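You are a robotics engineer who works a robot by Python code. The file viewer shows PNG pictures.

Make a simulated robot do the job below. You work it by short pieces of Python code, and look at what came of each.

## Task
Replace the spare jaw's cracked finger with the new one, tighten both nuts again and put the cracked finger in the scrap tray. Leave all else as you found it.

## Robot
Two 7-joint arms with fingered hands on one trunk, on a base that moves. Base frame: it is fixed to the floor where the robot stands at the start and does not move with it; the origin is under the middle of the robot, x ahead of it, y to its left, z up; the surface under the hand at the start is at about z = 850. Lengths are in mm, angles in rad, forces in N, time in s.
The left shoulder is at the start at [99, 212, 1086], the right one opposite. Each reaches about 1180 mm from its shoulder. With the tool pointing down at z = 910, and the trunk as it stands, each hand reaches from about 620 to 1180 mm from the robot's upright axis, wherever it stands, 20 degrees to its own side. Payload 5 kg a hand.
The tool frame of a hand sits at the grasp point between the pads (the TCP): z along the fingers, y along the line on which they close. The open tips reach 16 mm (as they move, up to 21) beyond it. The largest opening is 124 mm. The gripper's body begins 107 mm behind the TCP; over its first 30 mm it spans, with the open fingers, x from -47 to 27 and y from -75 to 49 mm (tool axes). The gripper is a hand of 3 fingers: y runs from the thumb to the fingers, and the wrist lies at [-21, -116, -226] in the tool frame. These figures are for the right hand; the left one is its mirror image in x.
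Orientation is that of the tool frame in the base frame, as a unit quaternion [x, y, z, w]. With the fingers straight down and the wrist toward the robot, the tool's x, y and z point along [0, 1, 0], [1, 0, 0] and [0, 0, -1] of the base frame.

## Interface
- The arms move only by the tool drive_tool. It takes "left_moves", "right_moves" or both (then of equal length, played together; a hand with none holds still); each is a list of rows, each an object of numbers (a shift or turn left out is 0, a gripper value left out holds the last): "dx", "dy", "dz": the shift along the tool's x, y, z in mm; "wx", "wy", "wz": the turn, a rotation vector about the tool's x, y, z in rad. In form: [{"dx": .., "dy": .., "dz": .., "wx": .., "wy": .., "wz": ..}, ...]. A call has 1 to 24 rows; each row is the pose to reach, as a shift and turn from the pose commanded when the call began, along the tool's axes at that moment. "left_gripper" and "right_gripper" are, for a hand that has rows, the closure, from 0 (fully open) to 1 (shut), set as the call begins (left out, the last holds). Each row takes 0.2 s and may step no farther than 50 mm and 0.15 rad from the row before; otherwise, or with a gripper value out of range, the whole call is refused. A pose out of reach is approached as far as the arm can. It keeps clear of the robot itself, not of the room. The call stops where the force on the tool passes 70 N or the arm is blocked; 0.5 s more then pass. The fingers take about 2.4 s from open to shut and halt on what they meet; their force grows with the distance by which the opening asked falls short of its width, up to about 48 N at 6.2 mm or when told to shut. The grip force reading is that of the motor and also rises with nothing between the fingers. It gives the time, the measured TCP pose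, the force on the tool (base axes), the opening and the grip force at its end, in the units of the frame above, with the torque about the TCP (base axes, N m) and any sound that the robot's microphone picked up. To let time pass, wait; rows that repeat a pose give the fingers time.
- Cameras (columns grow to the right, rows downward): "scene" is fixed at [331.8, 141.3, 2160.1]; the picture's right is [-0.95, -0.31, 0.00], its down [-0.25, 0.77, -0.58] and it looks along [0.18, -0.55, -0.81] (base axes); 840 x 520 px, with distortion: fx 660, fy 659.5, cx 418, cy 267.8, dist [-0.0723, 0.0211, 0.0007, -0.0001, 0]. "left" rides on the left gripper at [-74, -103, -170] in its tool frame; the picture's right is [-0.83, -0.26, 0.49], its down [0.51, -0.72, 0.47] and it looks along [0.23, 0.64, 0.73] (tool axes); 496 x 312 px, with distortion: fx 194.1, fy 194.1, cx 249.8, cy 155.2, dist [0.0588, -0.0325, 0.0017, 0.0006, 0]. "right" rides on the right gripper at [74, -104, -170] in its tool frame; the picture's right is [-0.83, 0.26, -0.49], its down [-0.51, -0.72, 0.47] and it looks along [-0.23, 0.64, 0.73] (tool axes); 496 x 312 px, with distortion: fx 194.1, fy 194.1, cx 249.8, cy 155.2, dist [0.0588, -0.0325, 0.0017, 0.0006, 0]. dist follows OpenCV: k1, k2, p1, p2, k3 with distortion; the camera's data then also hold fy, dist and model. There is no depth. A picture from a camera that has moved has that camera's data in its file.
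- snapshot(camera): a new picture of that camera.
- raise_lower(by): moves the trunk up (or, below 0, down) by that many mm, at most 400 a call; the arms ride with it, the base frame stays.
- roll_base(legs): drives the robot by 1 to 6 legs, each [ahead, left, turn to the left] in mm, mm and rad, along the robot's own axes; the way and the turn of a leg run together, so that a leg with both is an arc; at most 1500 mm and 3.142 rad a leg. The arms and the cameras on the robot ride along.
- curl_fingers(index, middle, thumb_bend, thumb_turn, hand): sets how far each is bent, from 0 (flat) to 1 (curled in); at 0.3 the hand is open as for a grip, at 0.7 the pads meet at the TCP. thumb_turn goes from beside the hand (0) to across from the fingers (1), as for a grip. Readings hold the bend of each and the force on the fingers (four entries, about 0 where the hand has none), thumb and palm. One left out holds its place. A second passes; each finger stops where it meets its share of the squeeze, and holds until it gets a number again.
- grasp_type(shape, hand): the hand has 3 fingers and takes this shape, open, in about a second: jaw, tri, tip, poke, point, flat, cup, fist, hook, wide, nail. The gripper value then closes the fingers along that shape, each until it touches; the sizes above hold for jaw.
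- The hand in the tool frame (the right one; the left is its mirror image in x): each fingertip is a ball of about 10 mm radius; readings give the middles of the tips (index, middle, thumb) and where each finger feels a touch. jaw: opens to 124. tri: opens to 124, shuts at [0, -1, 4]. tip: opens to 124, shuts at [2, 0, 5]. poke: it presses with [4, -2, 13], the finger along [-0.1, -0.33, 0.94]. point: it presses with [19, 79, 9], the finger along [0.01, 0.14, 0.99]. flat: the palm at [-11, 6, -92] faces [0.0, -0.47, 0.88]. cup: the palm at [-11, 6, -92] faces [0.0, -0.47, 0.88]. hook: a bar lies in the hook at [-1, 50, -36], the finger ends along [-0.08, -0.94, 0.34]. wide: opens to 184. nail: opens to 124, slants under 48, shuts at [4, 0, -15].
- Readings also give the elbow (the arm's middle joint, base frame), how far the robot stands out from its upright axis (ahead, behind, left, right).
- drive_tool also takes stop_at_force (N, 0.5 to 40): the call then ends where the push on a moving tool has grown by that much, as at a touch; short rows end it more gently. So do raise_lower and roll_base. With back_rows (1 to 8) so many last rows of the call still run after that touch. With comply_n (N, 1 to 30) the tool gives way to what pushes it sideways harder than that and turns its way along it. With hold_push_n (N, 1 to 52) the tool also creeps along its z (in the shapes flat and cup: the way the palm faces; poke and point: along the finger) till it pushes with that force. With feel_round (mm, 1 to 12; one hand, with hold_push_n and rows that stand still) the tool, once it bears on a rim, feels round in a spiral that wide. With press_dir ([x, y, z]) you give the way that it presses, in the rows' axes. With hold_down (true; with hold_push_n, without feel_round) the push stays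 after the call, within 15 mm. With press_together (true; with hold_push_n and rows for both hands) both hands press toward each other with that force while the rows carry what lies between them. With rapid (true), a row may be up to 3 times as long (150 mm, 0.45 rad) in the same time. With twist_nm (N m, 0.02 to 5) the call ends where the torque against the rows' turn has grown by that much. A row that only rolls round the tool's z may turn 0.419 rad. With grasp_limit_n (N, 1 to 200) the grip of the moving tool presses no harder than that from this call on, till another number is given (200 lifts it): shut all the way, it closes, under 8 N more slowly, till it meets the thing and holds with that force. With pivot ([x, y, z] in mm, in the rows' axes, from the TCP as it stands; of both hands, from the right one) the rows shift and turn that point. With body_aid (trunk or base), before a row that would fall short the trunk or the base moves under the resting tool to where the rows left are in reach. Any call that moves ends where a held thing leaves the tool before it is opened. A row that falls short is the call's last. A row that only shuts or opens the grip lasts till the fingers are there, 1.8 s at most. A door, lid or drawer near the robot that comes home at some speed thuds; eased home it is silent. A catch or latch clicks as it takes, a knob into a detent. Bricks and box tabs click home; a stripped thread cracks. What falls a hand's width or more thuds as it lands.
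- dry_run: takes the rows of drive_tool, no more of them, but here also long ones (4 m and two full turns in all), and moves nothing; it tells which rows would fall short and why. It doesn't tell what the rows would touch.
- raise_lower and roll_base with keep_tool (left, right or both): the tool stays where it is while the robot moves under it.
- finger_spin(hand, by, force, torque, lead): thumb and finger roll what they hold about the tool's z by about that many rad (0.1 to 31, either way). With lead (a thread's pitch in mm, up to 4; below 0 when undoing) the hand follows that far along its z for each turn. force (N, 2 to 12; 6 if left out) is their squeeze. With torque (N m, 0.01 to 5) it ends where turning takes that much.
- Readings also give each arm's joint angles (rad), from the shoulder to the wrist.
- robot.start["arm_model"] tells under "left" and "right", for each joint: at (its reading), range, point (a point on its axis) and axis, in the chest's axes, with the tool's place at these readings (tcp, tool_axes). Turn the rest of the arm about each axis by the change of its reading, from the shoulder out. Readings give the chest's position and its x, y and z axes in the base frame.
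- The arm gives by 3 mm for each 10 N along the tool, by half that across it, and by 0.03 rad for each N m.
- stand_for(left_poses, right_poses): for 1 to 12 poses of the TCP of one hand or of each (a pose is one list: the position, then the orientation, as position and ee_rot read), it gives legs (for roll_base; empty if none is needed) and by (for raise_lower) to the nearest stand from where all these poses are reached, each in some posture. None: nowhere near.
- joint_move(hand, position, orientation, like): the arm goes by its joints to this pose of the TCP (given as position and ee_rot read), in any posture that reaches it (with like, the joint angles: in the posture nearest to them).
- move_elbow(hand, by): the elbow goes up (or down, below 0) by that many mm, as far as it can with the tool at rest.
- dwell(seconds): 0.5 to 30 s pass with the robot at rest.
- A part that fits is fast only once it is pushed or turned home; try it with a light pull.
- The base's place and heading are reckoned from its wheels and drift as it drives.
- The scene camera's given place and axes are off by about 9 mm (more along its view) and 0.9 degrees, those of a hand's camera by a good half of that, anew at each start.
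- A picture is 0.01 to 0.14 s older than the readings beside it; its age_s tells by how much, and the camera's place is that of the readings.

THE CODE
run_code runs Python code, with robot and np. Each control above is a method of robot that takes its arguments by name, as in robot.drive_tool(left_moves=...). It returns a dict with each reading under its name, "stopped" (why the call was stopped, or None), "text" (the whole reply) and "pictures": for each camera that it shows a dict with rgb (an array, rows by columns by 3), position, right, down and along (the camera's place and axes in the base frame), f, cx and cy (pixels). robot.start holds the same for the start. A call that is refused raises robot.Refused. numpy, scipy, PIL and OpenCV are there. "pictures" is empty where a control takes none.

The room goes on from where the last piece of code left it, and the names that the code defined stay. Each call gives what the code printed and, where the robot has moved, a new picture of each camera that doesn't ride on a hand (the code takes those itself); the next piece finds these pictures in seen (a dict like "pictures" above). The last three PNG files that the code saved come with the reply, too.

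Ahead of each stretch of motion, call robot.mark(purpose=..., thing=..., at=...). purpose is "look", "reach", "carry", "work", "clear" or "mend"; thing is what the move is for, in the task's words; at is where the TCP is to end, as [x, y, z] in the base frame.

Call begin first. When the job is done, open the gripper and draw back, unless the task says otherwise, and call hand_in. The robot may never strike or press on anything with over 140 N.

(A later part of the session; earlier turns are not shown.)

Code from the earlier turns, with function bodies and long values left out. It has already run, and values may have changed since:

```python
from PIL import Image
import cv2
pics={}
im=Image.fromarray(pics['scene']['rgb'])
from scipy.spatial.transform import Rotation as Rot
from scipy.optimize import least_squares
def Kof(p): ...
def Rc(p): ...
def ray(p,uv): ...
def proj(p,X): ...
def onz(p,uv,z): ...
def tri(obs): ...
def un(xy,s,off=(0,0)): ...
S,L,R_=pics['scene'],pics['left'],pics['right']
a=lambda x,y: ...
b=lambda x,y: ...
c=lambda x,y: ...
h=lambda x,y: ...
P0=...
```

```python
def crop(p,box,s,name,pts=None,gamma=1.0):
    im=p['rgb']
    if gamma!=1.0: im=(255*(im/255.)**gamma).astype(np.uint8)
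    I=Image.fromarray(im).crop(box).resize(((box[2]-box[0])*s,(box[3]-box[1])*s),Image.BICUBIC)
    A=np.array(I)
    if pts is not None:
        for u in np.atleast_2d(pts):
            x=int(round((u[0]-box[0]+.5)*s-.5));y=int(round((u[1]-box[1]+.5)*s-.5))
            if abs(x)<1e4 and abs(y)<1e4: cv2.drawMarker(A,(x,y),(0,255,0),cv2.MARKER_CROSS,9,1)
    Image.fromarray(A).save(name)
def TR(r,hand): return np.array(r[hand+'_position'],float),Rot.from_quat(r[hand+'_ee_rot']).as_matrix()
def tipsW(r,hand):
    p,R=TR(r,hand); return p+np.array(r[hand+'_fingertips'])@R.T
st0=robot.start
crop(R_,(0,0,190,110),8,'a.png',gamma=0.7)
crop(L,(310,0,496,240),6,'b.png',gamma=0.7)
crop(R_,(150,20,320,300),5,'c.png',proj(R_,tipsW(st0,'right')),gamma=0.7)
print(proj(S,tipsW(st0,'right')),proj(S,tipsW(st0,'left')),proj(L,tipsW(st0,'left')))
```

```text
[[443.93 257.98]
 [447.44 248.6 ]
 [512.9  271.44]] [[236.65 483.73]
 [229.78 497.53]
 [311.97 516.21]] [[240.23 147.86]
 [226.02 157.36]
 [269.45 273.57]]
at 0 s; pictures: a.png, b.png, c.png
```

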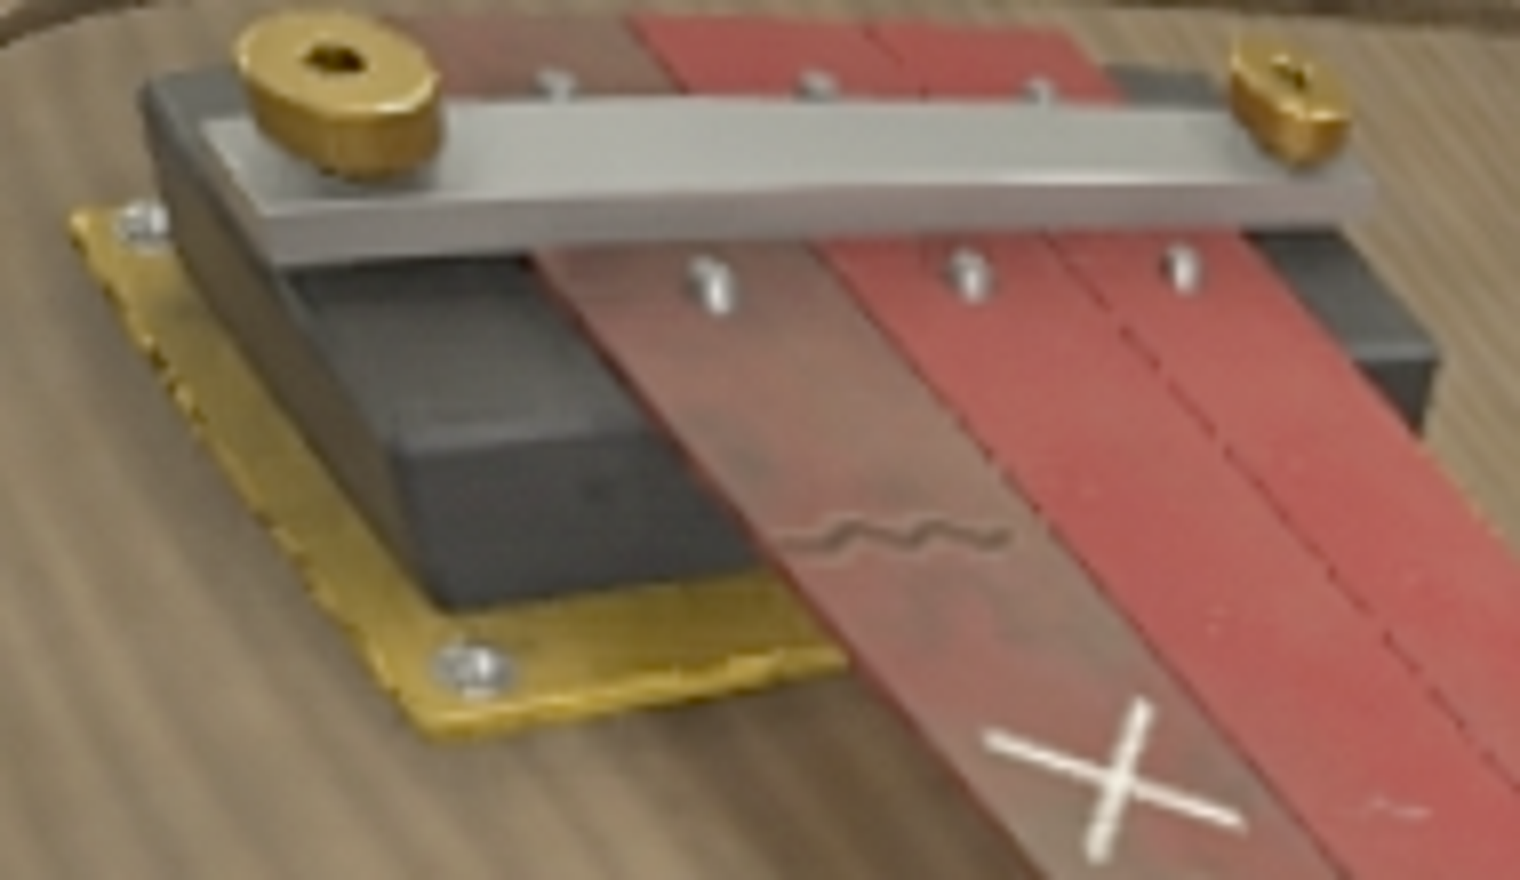

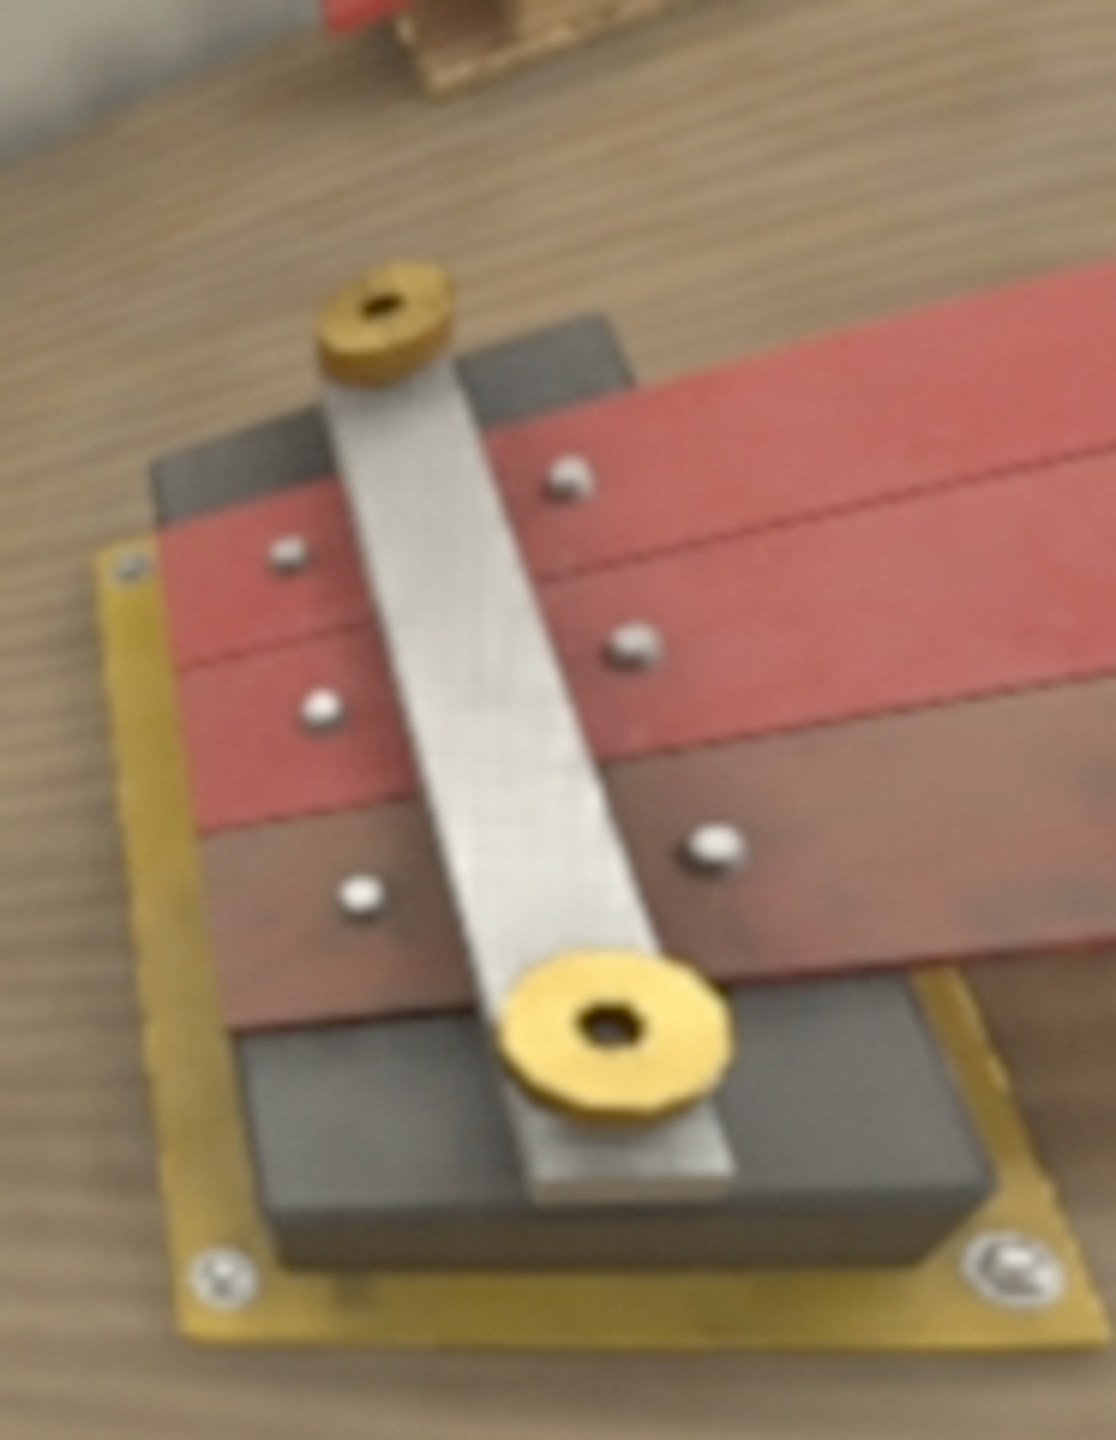

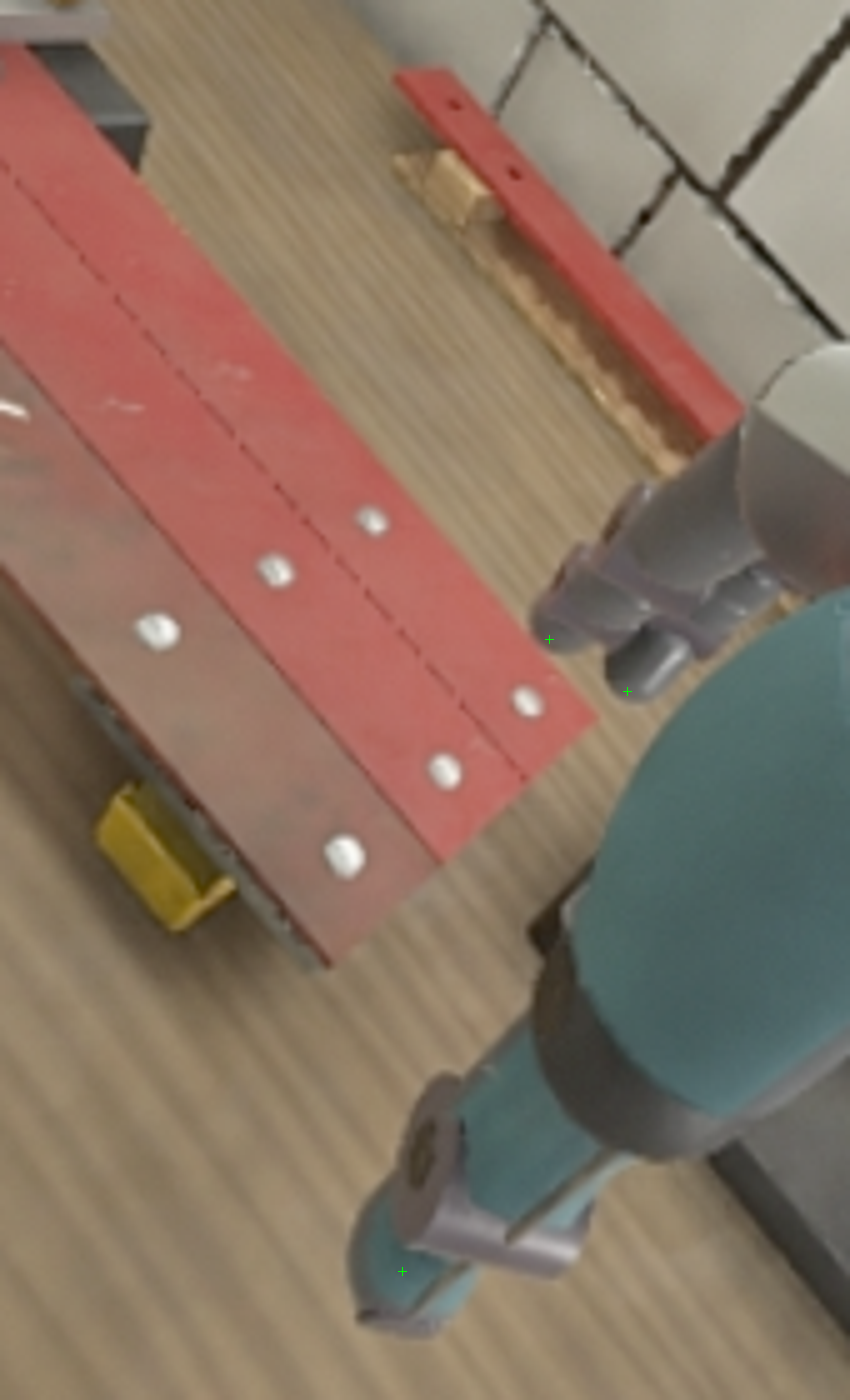

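```python
import copy
PIC={'S0':dict(S,cam='scene'),'L0':dict(L,cam='left'),'R0':dict(R_,cam='right')}
par=dict(ox=742,oy=-294,yaw=-0.43,zf=924,zb=916,zbar=936,znut=960,zpin=930,zpl=860,s=110,w=57,d=32.5,v0=62,v1=-420,ra=-300,rb=-400,zr=926,
 bu=130,bv=62,barL=128,barW=15,pu=150,pv=80,su=138,sv=70,zs=862,nx=1040,ny=-500,nyaw=-0.43,nz=910,hw=28,zt=850)
prior={}
for cam,(sp,sr) in {'scene':(7,0.012),'left':(3,0.007),'right':(3,0.007)}.items():
    for i in range(6):
        par[f'{cam}{i}']=0.; prior[f'{cam}{i}']=(0,sp if i<3 else sr)
prior['scene2']=(0,12); prior['zt']=(850,4)
def cor(p,q=None):
    q=q or par; cam=p['cam']; R=Rc(p); d=np.array([q[f'{cam}{i}'] for i in range(6)])
    R2=Rot.from_rotvec(d[3:]).as_matrix()@R
    return dict(p,position=np.array(p['position'])+R.T@d[:3],right=R2[0],down=R2[1],along=R2[2])
def J(u,v,z,q=None):
    q=q or par; c_,s_=np.cos(q['yaw']),np.sin(q['yaw']); return np.array([q['ox']+c_*u-s_*v,q['oy']+s_*u+c_*v,z])
def Ji(X,q=None):
    q=q or par; c_,s_=np.cos(q['yaw']),np.sin(q['yaw']); x,y=X[0]-q['ox'],X[1]-q['oy']; return np.array([c_*x+s_*y,-s_*x+c_*y,X[2]])
def N(u,v,z,q=None):
    q=q or par; c_,s_=np.cos(q['nyaw']),np.sin(q['nyaw']); return np.array([q['nx']+c_*u-s_*v,q['ny']+s_*u+c_*v,z])
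class E(dict): pass
def ev(expr,q):
    return eval(expr,{'J':lambda u,v,z:J(u,v,z,q),'N':lambda u,v,z:N(u,v,z,q),'A':lambda *x:np.array(x,float),'np':np},q)
OBS=[]
def ob(pid,expr,uv,sig=0.5): OBS.append((pid,expr,np.array(uv,float),sig))
M={'nutN':'J(-s,0,znut)','nutF':'J(s,0,znut)','p1a':'J(-w,d,zpin)','p1b':'J(-w,-d,zpin)','p2a':'J(0,d,zpin)','p2b':'J(0,-d,zpin)','p3a':'J(w,d,zpin)','p3b':'J(w,-d,zpin)',
'scrN1':'J(-su,-sv,zs)','scrF0':'J(su,sv,zs)','scrN0':'J(-su,sv,zs)','r1a':'J(-w,ra,zr)','r1b':'J(-w,rb,zr)','r2a':'J(0,ra,zr)','r2b':'J(0,rb,zr)','r3a':'J(w,ra,zr)','r3b':'J(w,rb,zr)',
'tipF':'J(w+hw,v1,zf)','rootF':'J(w+hw,v0,zf)','root12':'J(-w/2,v0,zf)','h0':'N(0,d,nz)','h1':'N(0,-d,nz)'}
for k,e in M.items():
    for p,uv in P0[k]:
        pid='S0' if p is S else 'L0' if p is L else 'R0'
        ob(pid,e,uv,(1.0 if (k in('p1a','p2a','p3a') and pid=='R0') else 0.4))
ra_=lambda x,y:un((x,y),8,(0,0)); lb=lambda x,y:un((x,y),6,(310,0)); rc=lambda x,y:un((x,y),5,(150,20))
ob('R0','J(-barL,barW,zbar)',ra_(200,121),.6);ob('R0','J(-barL,-barW,zbar)',ra_(266,213),.6);ob('R0','J(-barL,-barW,zf)',ra_(277,266),.6)
ob('R0','J(barL,-barW,zbar)',ra_(1378,178),.8)
ob('L0','J(-barL,barW,zbar)',lb(530,1179),.5);ob('L0','J(-barL,-barW,zbar)',lb(737,1173),.5);ob('L0','J(-barL,barW,zf)',lb(533,1203),.6)
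ob('R0','J(-bu,-bv,zb)',ra_(392,448),.8);ob('R0','J(bu,-bv,zb)',ra_(1440,355),.8);ob('R0','J(-bu,bv,zb)',ra_(140,80),.8);ob('R0','J(-bu,-bv,zpl)',ra_(442,612),.8)
ob('L0','J(bu,bv,zb)',lb(150,463),.7);ob('L0','J(bu,-bv,zb)',lb(603,312),.7);ob('L0','J(-bu,bv,zb)',lb(262,1217),.8);ob('L0','J(-bu,-bv,zb)',lb(997,1185),.8)
ob('S0','J(bu,bv,zb)',a(178,487),.6);ob('S0','J(bu,-bv,zb)',a(487,213),.6)
ob('S0','J(pu,pv,zpl)',a(120,583),.6);ob('S0','J(-pu,-pv,zpl)',a(1217,800),.6);ob('S0','J(pu,-pv,zpl)',a(545,203),.6)
ob('L0','J(pu,pv,zpl)',lb(92,550),.7);ob('L0','J(-pu,pv,zpl)',lb(180,1330),.7);ob('R0','J(-pu,-pv,zpl)',ra_(420,718),.8);ob('R0','J(-pu,pv,zpl)',ra_(68,215),.8)
ob('L0','J(w/2,v0,zf)',lb(178,672),.5);ob('S0','J(w/2,v0,zf)',a(394,698),.4);ob('L0','J(-w-hw,v0,zf)',lb(228,1028),.5)
ob('R0','J(-w/2,v1,zf)',rc(443,863),.4);ob('R0','J(w/2,v1,zf)',rc(527,781),.4);ob('R0','J(-w-hw,v1,zf)',rc(331,964),.5)
ob('S0','J(-w/2,v1,zf)',c(357,899),.4);ob('S0','J(w/2,v1,zf)',c(261,829),.4);ob('S0','J(-w-hw,v1,zf)',c(456,969),.5)
ob('S0','N(hw,v0,nz)',b(110,832),.5);ob('S0','N(-hw,v0,nz)',b(197,915),.6);ob('S0','N(hw,v1,nz)',b(1040,120),.5);ob('S0','N(-hw,v1,nz)',b(1130,186),.5)
ob('S0','N(0,ra,nz+zr-zf)',b(856,326),.4);ob('S0','N(0,rb,nz+zr-zf)',b(1039,184),.4)
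ob('R0','N(-hw,v0,nz)',rc(393,72),.6);ob('R0','N(hw,v0,nz)',rc(446,68),.6)
ob('L0','N(-hw,v0,nz)',lb(325,20),1.5)
# right hand fingertips in the scene picture
tw=tipsW(st0,'right')
ob('S0','A(%f,%f,%f)'%tuple(tw[2]),c(700,838),1.2); ob('S0','A(%f,%f,%f)'%tuple(tw[0]),c(352,765),1.5); ob('S0','A(%f,%f,%f)'%tuple(tw[1]),c(345,712),1.5)
def fit(show=True):
    keys=list(par); x0=np.array([par[k] for k in keys]); codes=[compile(o[1],'e','eval') for o in OBS]
    pids=sorted(set(o[0] for o in OBS)); idx={p:[i for i,o in enumerate(OBS) if o[0]==p] for p in pids}
    UV=np.array([o[2] for o in OBS]); SG=np.array([o[3] for o in OBS])[:,None]
    def errs(x):
        q=dict(zip(keys,x)); X=np.array([ev(c_,q) for c_ in codes]); out=np.zeros((len(OBS),2))
        for p in pids: out[idx[p]]=proj(cor(PIC[p],q),X[idx[p]])
        return out-UV,q
    def res(x):
        e,q=errs(x)
        return np.r_[(e/SG).ravel(),[(q[k]-m)/s for k,(m,s) in prior.items()],(x-x0)/1000]
    sc=np.array([0.005 if ('yaw' in k or k[-1] in '345' and k[:-1] in('scene','left','right')) else 1 for k in keys])
    r=least_squares(res,x0,x_scale=sc,loss='soft_l1',f_scale=2.)
    sd=np.sqrt(np.diag(np.linalg.pinv(r.jac.T@r.jac)))
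    par.update(dict(zip(keys,r.x))); e,_=errs(r.x)
    if show:
        print('  '.join(f'{k}={v:.4g}({s:.2g})' if abs(v)<10 else f'{k}={v:.1f}({s:.1f})' for k,v,s in zip(keys,r.x,sd)))
        print('rms',np.sqrt((e**2).mean()))
        for o,ee in zip(OBS,e):
            if np.linalg.norm(ee)/o[3]>2.5: print(o[0],o[1],ee)
fit()
Sc=cor(PIC['S0'])
print('new finger in J',Ji(N(0,0,par['nz'])))
for nm,uv,z in [('tray',c(176,680),880),('tray',c(345,805),880),('tray',c(850,105),880),('tray',c(1018,197),880),('traybot',c(345,838),850),('traybot',c(176,718),850),
 ('edge',c(1020,905),850),('edge',c(670,1295),850),('corner',(669,195),850),('back',(116,360),850),('gap',(225,497),850),('card',c(97,532),850),('card',c(592,118),850),('stand',b(310,937),850),('stand',b(1100,297),850),('sup',c(335,1195),850),('sup',c(408,1135),850)]:
    print(nm,Ji(onz(Sc,uv,z)))
```

```text
ox=734.4(3.0)  oy=-297.2(2.4)  yaw=-0.425(0.0043)  zf=932.0(3.7)  zb=923.7(3.9)  zbar=944.9(3.7)  znut=966.7(3.5)  zpin=937.5(3.7)  zpl=876.3(4.2)  s=108.6(0.9)  w=57.2(0.5)  d=31.9(0.3)  v0=63.0(0.6)  v1=-428.5(3.4)  ra=-298.0(2.4)  rb=-403.1(3.2)  zr=933.2(3.7)  bu=129.1(1.2)  bv=58.7(0.7)  barL=130.1(1.1)  barW=15.1(0.3)  pu=144.9(1.3)  pv=84.7(0.9)  su=130.9(1.1)  sv=73.4(0.7)  zs=876.2(4.2)  nx=1045.8(5.4)  ny=-533.4(3.4)  nyaw=-0.4248(0.0051)  nz=917.2(4.2)  hw=28.1(0.5)  zt=850.0(4.0)  scene0=-3.639(4.8)  scene1=11.6(4.6)  scene2=17.0(8.2)  scene3=-0.01928(0.0033)  scene4=0.004556(0.0037)  scene5=-0.01592(0.004)  left0=0.1724(2.6)  left1=1.783(2.3)  left2=1.742(2.4)  left3=0.007953(0.0039)  left4=-0.03233(0.0044)  left5=0.02041(0.0044)  right0=-2.306(1.8)  right1=0.5981(2.2)  right2=-2.126(2.1)  right3=0.002673(0.0034)  right4=0.00244(0.0033)  right5=-9.035e-05(0.0035)
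rms 0.7152400905374147
S0 J(-su,-sv,zs) [ 1.18 -1.35]
S0 J(su,sv,zs) [ 0.66 -0.78]
L0 J(su,sv,zs) [ 0.23 -1.17]
L0 J(-su,sv,zs) [ 1.09 -0.1 ]
R0 J(-su,sv,zs) [0.86 0.71]
L0 J(bu,bv,zb) [ 1.67 -1.71]
L0 J(-bu,bv,zb) [ 3.25 -0.58]
L0 J(-bu,-bv,zb) [1.94 1.28]
S0 J(bu,bv,zb) [ 1.13 -1.37]
S0 J(-pu,-pv,zpl) [ 0.68 -1.39]
S0 A(530.907159,-667.692841,1067.476955) [3.67 2.9 ]
new finger in J [381.13 -86.78 917.16]
tray [ 144.2  -498.05  880.  ]
tray [  33.16 -494.46  880.  ]
tray [  136.25 -1058.92   880.  ]
tray [   23.31 -1058.25   880.  ]
traybot [  34.15 -496.74  850.  ]
traybot [ 144.48 -497.6   850.  ]
edge [-232.53 -678.4   850.  ]
edge [-232.43 -402.    850.  ]
corner [ -233.62 -1092.13   850.  ]
back [447.55 172.79 850.  ]
gap [ 19.05 199.52 850.  ]
card [ 257.1  -561.56  850.  ]
card [ 257.83 -982.06  850.  ]
stand [360.97 -61.88 850.  ]
stand [ 364.45 -499.82  850.  ]
sup [ -89.73 -343.47  850.  ]
sup [ -94.39 -388.93  850.  ]
at 0 s; pictures: none, as the robot has not moved
```

```python
par.update(bv2=60,sv2=73,pv2=85,dv=0)
NEW=[]
for pid,e,uv,sg in OBS:
    e=e.replace('-bv,','-bv2,').replace('-sv,','-sv2,').replace('-pv,','-pv2,')
    if e.startswith('A('): sg=3
    NEW.append((pid,e,uv,sg))
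OBS[:]=NEW
fit()
```

```text
ox=740.8(3.0)  oy=-293.8(2.5)  yaw=-0.427(0.0042)  zf=926.1(3.5)  zb=916.6(3.7)  zbar=939.4(3.5)  znut=961.1(3.3)  zpin=930.6(3.5)  zpl=868.3(4.0)  s=110.6(0.9)  w=58.3(0.5)  d=32.2(0.3)  v0=65.1(0.6)  v1=-434.6(3.3)  ra=-302.1(2.3)  rb=-408.9(3.1)  zr=926.9(3.5)  bu=131.4(1.1)  bv=64.8(0.8)  barL=132.6(1.1)  barW=15.3(0.3)  pu=147.5(1.3)  pv=90.7(1.1)  su=133.3(1.1)  sv=79.1(0.8)  zs=867.8(4.0)  nx=1060.1(5.3)  ny=-534.1(3.6)  nyaw=-0.4292(0.005)  nz=907.7(4.1)  hw=28.6(0.5)  zt=850.0(4.0)  scene0=1.51(4.6)  scene1=-0.6722(4.2)  scene2=-2.654(7.9)  scene3=-0.01006(0.0029)  scene4=0.01016(0.0035)  scene5=-0.01654(0.0038)  left0=1.631(2.6)  left1=0.552(2.2)  left2=0.8974(2.4)  left3=0.005835(0.0035)  left4=-0.004635(0.0041)  left5=0.004427(0.0041)  right0=-1.973(2.2)  right1=-0.3254(2.4)  right2=-1.489(2.2)  right3=0.0071(0.0034)  right4=0.004437(0.0031)  right5=-0.001408(0.0034)  bv2=56.6(0.6)  sv2=71.0(0.7)  pv2=82.4(1.0)  dv=0(1e+03)
rms 0.5106297148421043
at 0 s; pictures: none, as the robot has not moved
```

```python
def axes():
    c_,s_=np.cos(par['yaw']),np.sin(par['yaw']); return np.array([c_,s_,0]),np.array([-s_,c_,0]),np.array([0,0,1.])
U,V,Z=axes()
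def Rdown(deg):
    # tool z down, tool y at angle deg from u (toward v positive)
    t=np.radians(deg); y=np.cos(t)*U+np.sin(t)*V; z=-Z; return np.c_[np.cross(y,z),y,z]
def Rside(deg,yawdeg=0):
    # tool z toward the wall, tilted down by deg; thumb on top
    t=np.radians(deg); f=np.cos(np.radians(yawdeg))*U+np.sin(np.radians(yawdeg))*V
    z=np.cos(t)*f-np.sin(t)*Z; y=-np.sin(t)*f-np.cos(t)*Z; return np.c_[np.cross(y,z),y,z]
last=dict(st0)
CMD={h_:TR(st0,h_) for h_ in('left','right')}
def row(p0,R0,p,R):
    d=R0.T@(p-p0); w=Rot.from_matrix(R0.T@R).as_rotvec()
    return dict(dx=float(d[0]),dy=float(d[1]),dz=float(d[2]),wx=float(w[0]),wy=float(w[1]),wz=float(w[2]))
def dry(hand,poses):
    p0,R0=CMD[hand]; r=robot.dry_run(**{hand+'_moves':[row(p0,R0,p,R) for p,R in poses]}); return r
for deg in(-90,-60,-30,0):
    r=dry('left',[(J(-110,0,1000),Rdown(deg)),(J(-110,0,950),Rdown(deg)),(J(-80,140,990),Rdown(deg)),(J(-80,140,862),Rdown(deg)),(J(110,0,1000),Rdown(deg)),(J(110,0,950),Rdown(deg)),(J(24,0,1000),Rdown(-90)),(J(24,0,940),Rdown(-90))])
    print(deg,r['text'])
for t in(10,30):
    r=dry('right',[(J(-120,-205,940),Rside(t)),(J(-58,-205,922),Rside(t)),(J(-58,-205,980),Rside(t)),(J(85,-800,980),Rside(t+30)),(J(85,-800,885),Rside(t+45)),(J(320,-290,980),Rside(t)),(J(390,-290,904),Rside(t))])
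    print(t,r['text'])
print(r.keys())
```

```text
-90 left hand would fall short: row 5, 6 (row 5: joint 2 at its end (1 is at the shoulder); short by 19.0 mm and 0.0 rad; another posture of the arm reaches the last pose; with body_aid the robot looks for a place from which the rows are in reach)
left fingertips at the last pose, as now bent (base frame): [[725.0, -364.0, 937.0], [748.0, -375.0, 936.0], [793.0, -238.0, 939.0]]
-60 every row is in reach
left fingertips at the last pose, as now bent (base frame): [[725.0, -364.0, 937.0], [748.0, -375.0, 936.0], [793.0, -238.0, 939.0]]
-30 every row is in reach
left fingertips at the last pose, as now bent (base frame): [[725.0, -364.0, 937.0], [748.0, -375.0, 936.0], [793.0, -238.0, 939.0]]
0 every row is in reach
left fingertips at the last pose, as now bent (base frame): [[725.0, -364.0, 937.0], [748.0, -375.0, 936.0], [793.0, -238.0, 939.0]]
10 right hand would fall short: row 1, 2, 4, 5, 6 (row 1: joint 4 at its end (1 is at the shoulder); short by 77.0 mm and 0.785 rad; another posture of the arm reaches the last pose; with body_aid the robot looks for a place from which the rows are in reach)
right fingertips at the last pose, as now bent (base frame): [[965.0, -725.0, 833.0], [977.0, -702.0, 832.0], [990.0, -726.0, 974.0]]
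30 right hand would fall short: row 4, 5, 6 (row 4: joint 7 at its end (1 is at the shoulder); short by 171.0 mm and 0.192 rad; another posture of the arm reaches the last pose; with body_aid the robot looks for a place from which the rows are in reach)
right fingertips at the last pose, as now bent (base frame): [[944.0, -715.0, 840.0], [955.0, -693.0, 839.0], [1011.0, -736.0, 964.0]]
dict_keys(['stopped', 'text', 'right hand would fall short', 'right fingertips at the last pose, as now bent (base frame)', 'pictures'])
at 0 s; pictures: scene
```

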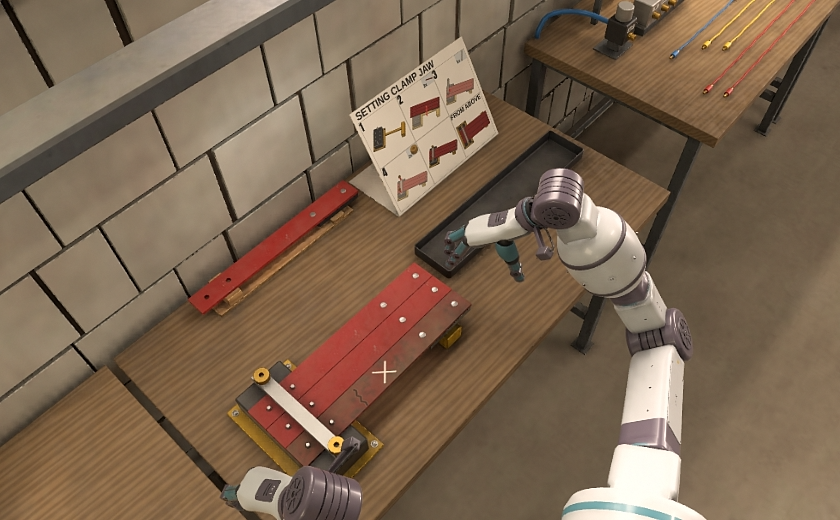

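```python
AM=robot.start['arm_model']
def fk(hand,q,chest=None):
    m=AM[hand]; cp,cR=chest if chest is not None else (np.array(last['chest position']),np.array(last['chest axes']).T)
    R=np.eye(3);t=np.zeros(3);pts=[]
    for i in range(7):
        pt=np.array(m['point'][i]);ax=np.array(m['axis'][i]);pts.append(cp+cR@(R@pt+t))
        Ri=Rot.from_rotvec(ax/np.linalg.norm(ax)*(q[i]-m['at'][i])).as_matrix()
        t=t+R@(pt-Ri@pt);R=R@Ri
    return cp+cR@(R@np.array(m['tcp'])+t),cR@R@np.array(m['tool_axes']).T,np.array(pts)
for hnd in('left','right'):
    p,R,pts=fk(hnd,st0[hnd+'_joint angles']); print(p,TR(st0,hnd)[0],np.abs(R-TR(st0,hnd)[1]).max()); print((pts-p)@R)
def ik(hand,p,R,q0,chest=None,wm=0.0):
    rg=np.array(AM[hand]['range']); mid=rg.mean(1); hf=(rg[:,1]-rg[:,0])/2
    def f(q):
        p_,R_2,_=fk(hand,q,chest)
        return np.r_[(p_-p),300*Rot.from_matrix(R_2@R.T).as_rotvec(),wm*((q-mid)/hf)**5,0.2*(q-q0)]
    r=least_squares(f,np.clip(q0,rg[:,0]+1e-3,rg[:,1]-1e-3),bounds=(rg[:,0],rg[:,1]),max_nfev=60)
    return r.x,np.linalg.norm(r.fun[:6])
qr=np.array(st0['right_joint angles'])
for nm,p,R in [('old10',J(-58,-205,922),Rside(10)),('old25',J(-58,-205,922),Rside(25)),('old35',J(-58,-205,922),Rside(35)),('tray',J(85,-800,885),Rside(60)),('tray',J(85,-800,985),Rside(30)),('new',J(390,-290,904),Rside(30)),('newup',J(390,-290,1000),Rside(30))]:
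    for q0 in(qr,np.array([0.3,0.5,0,2,0,-0.5,0]),np.array([0.3,0.5,0,2,-1.5,0.5,1.5]),np.array([0.3,0.5,0,2,1.5,0.5,-1.5])):
        q,e=ik('right',p,R,q0,wm=3); print(nm,q,round(e,1),Ji(fk('right',q)[2][3]))
```

```text
[ 659.93  -80.87 1054.89] [ 659.6  -82.3 1053.9] 0.0016033261005528902
[[ 210.3  -560.66  -30.83]
 [ 294.1  -560.53  -30.77]
 [ 339.7  -424.55  -24.21]
 [ 416.24  -96.61  -25.54]
 [ 288.36  -78.64  -93.23]
 [  21.32 -115.81 -225.53]
 [  21.29  -82.67 -181.54]]
[ 461.24 -651.   1071.26] [ 460.  -651.2 1072.5] 0.0013456670302941377
[[ 523.68 -362.21  -13.81]
 [ 439.98 -362.22  -13.91]
 [ 305.87 -376.22   35.44]
 [ -18.65 -386.86  124.9 ]
 [ -43.65 -296.3    13.47]
 [ -21.37 -115.81 -225.58]
 [ -21.37  -82.7  -181.57]]
old10 [ 0.5   1.9  -0.04  2.5   0.81 -1.17 -1.46] 0.1 [-379.91 -580.78 1230.64]
old10 [ 0.5   1.91 -0.05  2.5   0.81 -1.16 -1.45] 0.1 [-379.8  -578.75 1235.82]
old10 [ 1.1   1.55 -0.49  2.5  -2.34  1.43  1.42] 0.1 [-384.   -609.04 1076.45]
old10 [ 1.07  1.55 -0.46  2.5   0.8  -1.43 -1.72] 0.1 [-383.9  -608.96 1075.46]
old25 [ 0.49  1.91  0.08  2.39  1.25 -1.17 -1.72] 0.0 [-379.67 -577.15 1239.7 ]
old25 [ 0.5   1.92  0.07  2.39  1.26 -1.16 -1.71] 0.0 [-380.29 -574.91 1246.12]
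old25 [ 1.85  1.51 -1.11  2.39 -1.97  1.53  1.29] 0.0 [-365.   -597.88 1080.02]
old25 [ 1.85  1.51 -1.1   2.39  1.17 -1.53 -1.85] 0.0 [-364.87 -597.79 1079.78]
old35 [ 0.43  1.92  0.18  2.29  1.5  -1.22 -1.87] 0.0 [-370.76 -569.16 1245.36]
old35 [ 0.44  1.93  0.17  2.29  1.51 -1.21 -1.86] 0.0 [-371.55 -567.3  1250.89]
old35 [ 2.09  1.47 -1.3   2.29 -1.77  1.6   1.23] 0.0 [-348.79 -587.37 1086.23]
old35 [ 0.44  1.95  0.16  2.29  1.51 -1.19 -1.86] 0.0 [-372.39 -565.22 1256.76]
tray [-1.15  1.53  1.86  1.11  1.43 -1.67 -3.  ] 100.3 [-406.44 -620.89 1092.93]
tray [-1.15  1.53  1.86  1.11  1.43 -1.67 -3.  ] 100.3 [-406.44 -620.89 1092.93]
tray [-0.22  1.99 -0.18  0.51 -0.55  1.5  -0.58] 0.0 [-285.54 -521.66 1184.29]
tray [-1.15  1.53  1.86  1.11  1.43 -1.67 -3.  ] 100.3 [-406.44 -620.89 1092.93]
tray [-1.15  1.32  1.92  1.34  1.48 -1.29 -3.  ] 68.8 [-497.18 -653.78 1115.91]
tray [-1.15  1.32  1.92  1.34  1.48 -1.29 -3.  ] 68.8 [-497.18 -653.78 1115.91]
tray [-0.35  1.41  1.43  1.09 -1.77  1.53 -0.24] 0.0 [-449.07 -638.63 1058.73]
tray [-1.15  1.32  1.92  1.34  1.48 -1.29 -3.  ] 68.8 [-497.18 -653.78 1115.91]
new [-0.71  2.27  1.13  0.8   1.73 -1.1  -2.79] 0.1 [-177.72 -370.4  1145.61]
new [ 2.23  0.9  -1.53  0.8   1.41 -1.24 -2.79] 0.1 [-176.47 -376.93 1095.18]
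new [ 2.18  0.9  -1.41  0.8  -1.81  1.28  0.34] 0.0 [-175.97 -375.95 1082.73]
new [ 2.23  0.9  -1.55  0.8   1.42 -1.24 -2.79] 0.1 [-176.53 -376.99 1096.6 ]
newup [-0.64  2.29  1.23  0.74  1.66 -1.26 -2.84] 0.1 [-178.98 -361.35 1174.46]
newup [ 2.35  0.87 -1.52  0.74  1.4  -1.37 -2.84] 0.1 [-173.56 -362.76 1136.63]
newup [ 2.31  0.86 -1.41  0.74 -1.82  1.4   0.3 ] 0.0 [-171.93 -361.29 1126.15]
newup [ 2.32  0.86 -1.44  0.74  1.35 -1.39 -2.84] 0.1 [-172.4  -361.76 1129.21]
at 0 s; pictures: none, as the robot has not moved
```

```python
from scipy.spatial.transform import Slerp
def upd(r):
    for k,v in r.items():
        if k not in('pictures','text'): last[k]=v
    return r
def pose(hand): return TR(last,hand)
def path(hand,wps,step=35.,astep=0.11,n=None,blend=True,ease=True):
    p0,R0=pose(hand); P=[p0]+[np.array(w[0],float) for w in wps]; Rs=[R0]+[w[1] if w[1] is not None else None for w in wps]
    for i in range(1,len(Rs)):
        if Rs[i] is None: Rs[i]=Rs[i-1]
    Q=Rot.from_matrix(np.array(Rs))
    seg=[max(np.linalg.norm(P[i+1]-P[i])/step,(Q[i].inv()*Q[i+1]).magnitude()/astep,1e-6) for i in range(len(wps))]
    T=np.r_[0,np.cumsum(seg)]; tot=T[-1]
    if n is None: n=max(1,int(np.ceil(tot*(1.15 if ease and tot>3 else 1))))
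    x=np.arange(1,n+1)/n
    if ease and n>3:
        w_=np.ones(n); w_[0]=0.6; w_[-1]=0.45; w_[-2]=0.85; x=np.cumsum(w_)/w_.sum()
    ts=np.clip(x*tot,0,tot); sl=Slerp(T,Q); P=np.array(P)
    f=lambda t:np.array([np.interp(t,T,P[:,k]) for k in range(3)])
    out=[]
    for i,t in enumerate(ts):
        if blend and i<n-1 and len(wps)>1:
            hw_=min(0.8,t,tot-t); p=np.mean([f(t+e) for e in np.linspace(-hw_,hw_,7)],0)
        else: p=f(t)
        out.append(row(p0,R0,p,sl(t).as_matrix()))
    return out
def info(r,hand):
    p,R=pose(hand); y=R[:,1]; z=R[:,2]
    print(hand,'t',last['t'],'stop:',r.get('stopped'),'J',Ji(p),'z_J',np.round([z@U,z@V,z[2]],3).tolist(),'y_J',np.round([y@U,y@V,y[2]],3).tolist())
    F=np.array(last[hand+'_ft_force']);Tq=np.array(last[hand+'_wrist_torque'])
    print('   F',np.array([F@U,F@V,F[2]]),'T',np.array([Tq@U,Tq@V,Tq[2]]),'w',last[hand+'_width'],'g',last[hand+'_grasp_force'],'bend',last[hand+'_bend'],'ff',last[hand+'_finger forces'])
    print('   tips',last[hand+'_fingertips'],'q',last[hand+'_joint angles'],'chest',last['chest position'])
    for ln in r['text'].split('\n'):
        k=ln.split(':')[0]
        if k not in st0 and not ln.startswith('at ') and ln.strip(): print('   >>',ln)
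def go(hand,wps,grip=None,step=35.,astep=0.11,n=None,hold=0,blend=True,ease=True,quiet=False,**kw):
    rows=path(hand,wps,step,astep,n,blend,ease); rows+= [rows[-1]]*hold
    args={hand+'_moves':rows}
    if grip is not None: args[hand+'_gripper']=float(grip)
    r=upd(robot.drive_tool(**args,**kw))
    if not quiet: info(r,hand)
    return r
def snap(cam,pid):
    r=robot.snapshot(camera=cam); PIC[pid]=dict(r['pictures'][cam],cam=cam); PIC[pid]['st']=dict(last); return PIC[pid]
def mark(purpose,thing,at): robot.mark(purpose=purpose,thing=thing,at=[float(x) for x in at])
def model_pts():
    ex=sorted(set(o[1] for o in OBS if not o[1].startswith('A('))); return ex,np.array([ev(e,par) for e in ex])
def show(pid,name,box=None,s=3,pts=None,gamma=0.8):
    p=PIC[pid]; H,W=p['rgb'].shape[:2]; box=box or (0,0,W,H)
    uv=None
    if pts is not None:
        pc=cor(p); pts=np.atleast_2d(pts); dd=(pts-pc['position']); ok=dd@pc['along']/np.linalg.norm(dd,axis=1)>0.5
        uv=proj(pc,pts[ok]) if ok.any() else None
    crop(p,box,s,name,uv,gamma)
mark('reach','near nut',J(-par['s'],0,953))
r=upd(robot.grasp_type(shape='tip',hand='left')); info(r,'left')
r=go('left',[(J(-par['s'],15,1015),Rdown(-45))],grip=0.55)
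snap('left','L1'); snap('right','R1'); snap('scene','S1')
show('L1','a.png',pts=np.r_[model_pts()[1],tipsW(last,'left')]); show('R1','b.png')
```

```text
left t 0.9 stop: None J [-161.53  158.9  1054.  ] z_J [0.0, 0.0, -1.0] y_J [0.91, 0.415, 0.0]
   F [-0.14 -0.17 -0.6 ] T [ 0.01 -0.    0.04] w 119.4 g 0.1 bend [0.32, 0.9, 0.3, 0.97] ff [0.0, 0.0, 0.1, 0.0, 0.2, 0.0]
   tips [[-1.2, 66.8, 4.4], [13.5, -4.0, -51.1], [0.4, -72.2, 1.7]] q [2.154, 0.325, -1.073, 2.004, 1.023, -2.011, 1.386] chest [82.8, 0.6, 1097.5]
left t 4.1 stop: None J [-110.88   14.74 1016.9 ] z_J [-0.001, 0.002, -1.0] y_J [0.704, -0.71, -0.002]
   F [-0.6 -0.6  0.4] T [ 0.   -0.01  0.02] w 53.8 g 0.0 bend [0.52, 0.93, 0.54, 1.0] ff [0.0, 0.0, 0.0, 0.0, 0.1, 0.0]
   tips [[0.0, 37.5, 5.0], [13.4, -4.4, -56.7], [-0.3, -39.3, 4.4]] q [2.115, 0.213, -1.131, 1.765, 1.374, -1.384, 0.288] chest [83.5, -1.0, 1097.6]
   >> left joints allow a turn about the tool's z of: [2.967, -3.142]
at 4 s; pictures: scene, a.png, b.png
```

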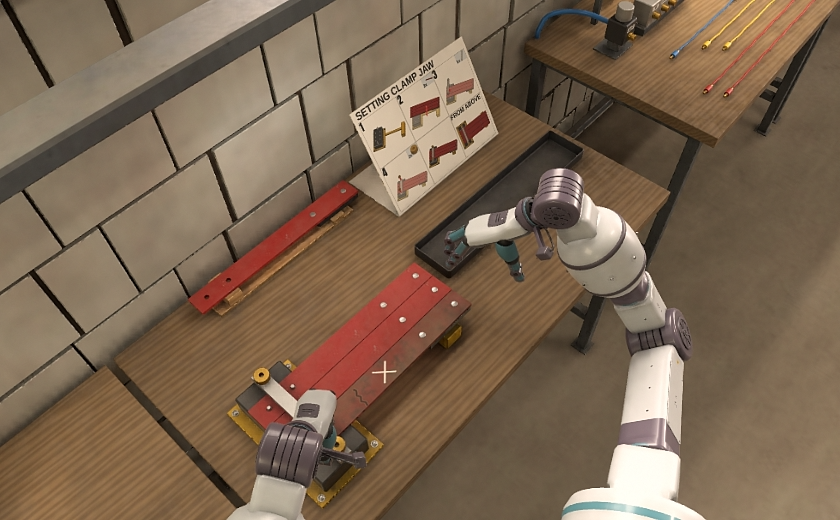

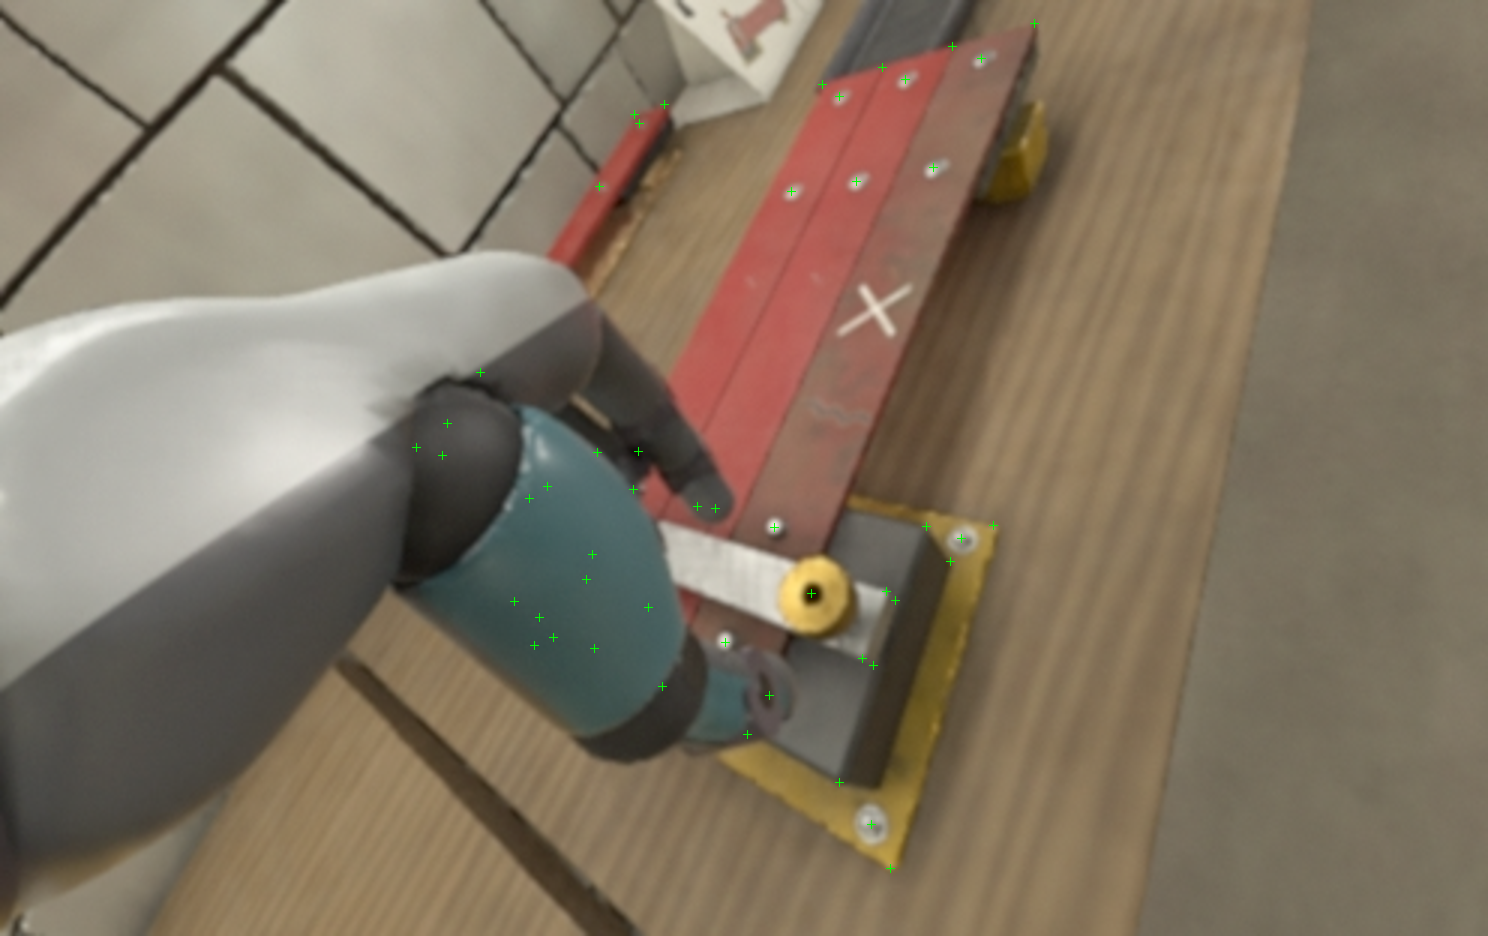

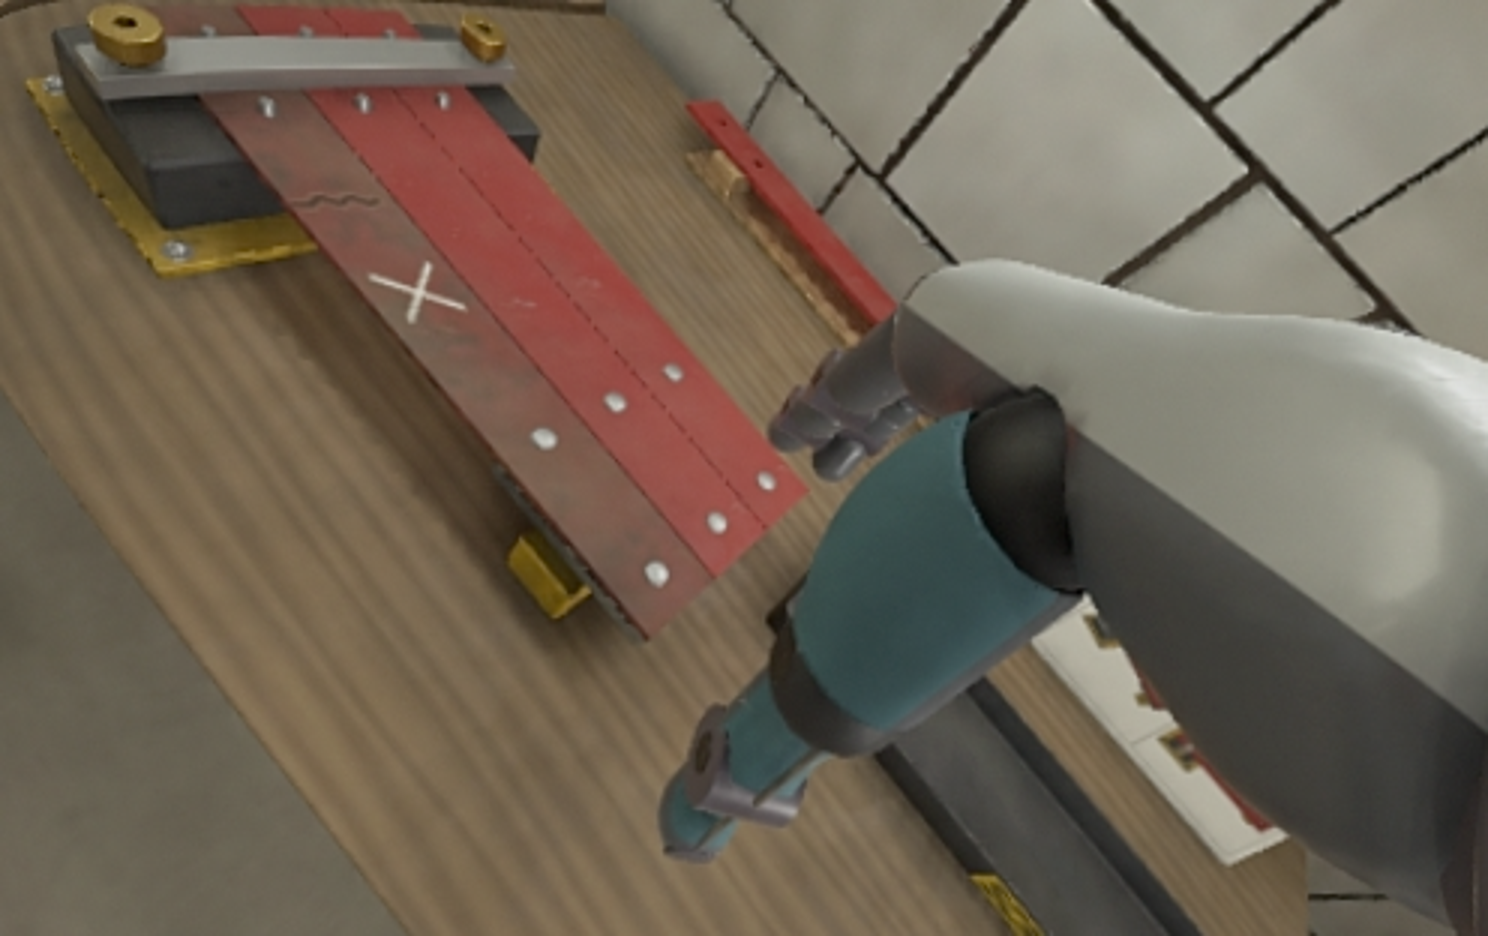

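```python
show('L1','a.png',(215,155,345,300),8)
show('L1','b.png',(180,0,360,125),8)
```

```text
at 4 s; pictures: a.png, b.png
```

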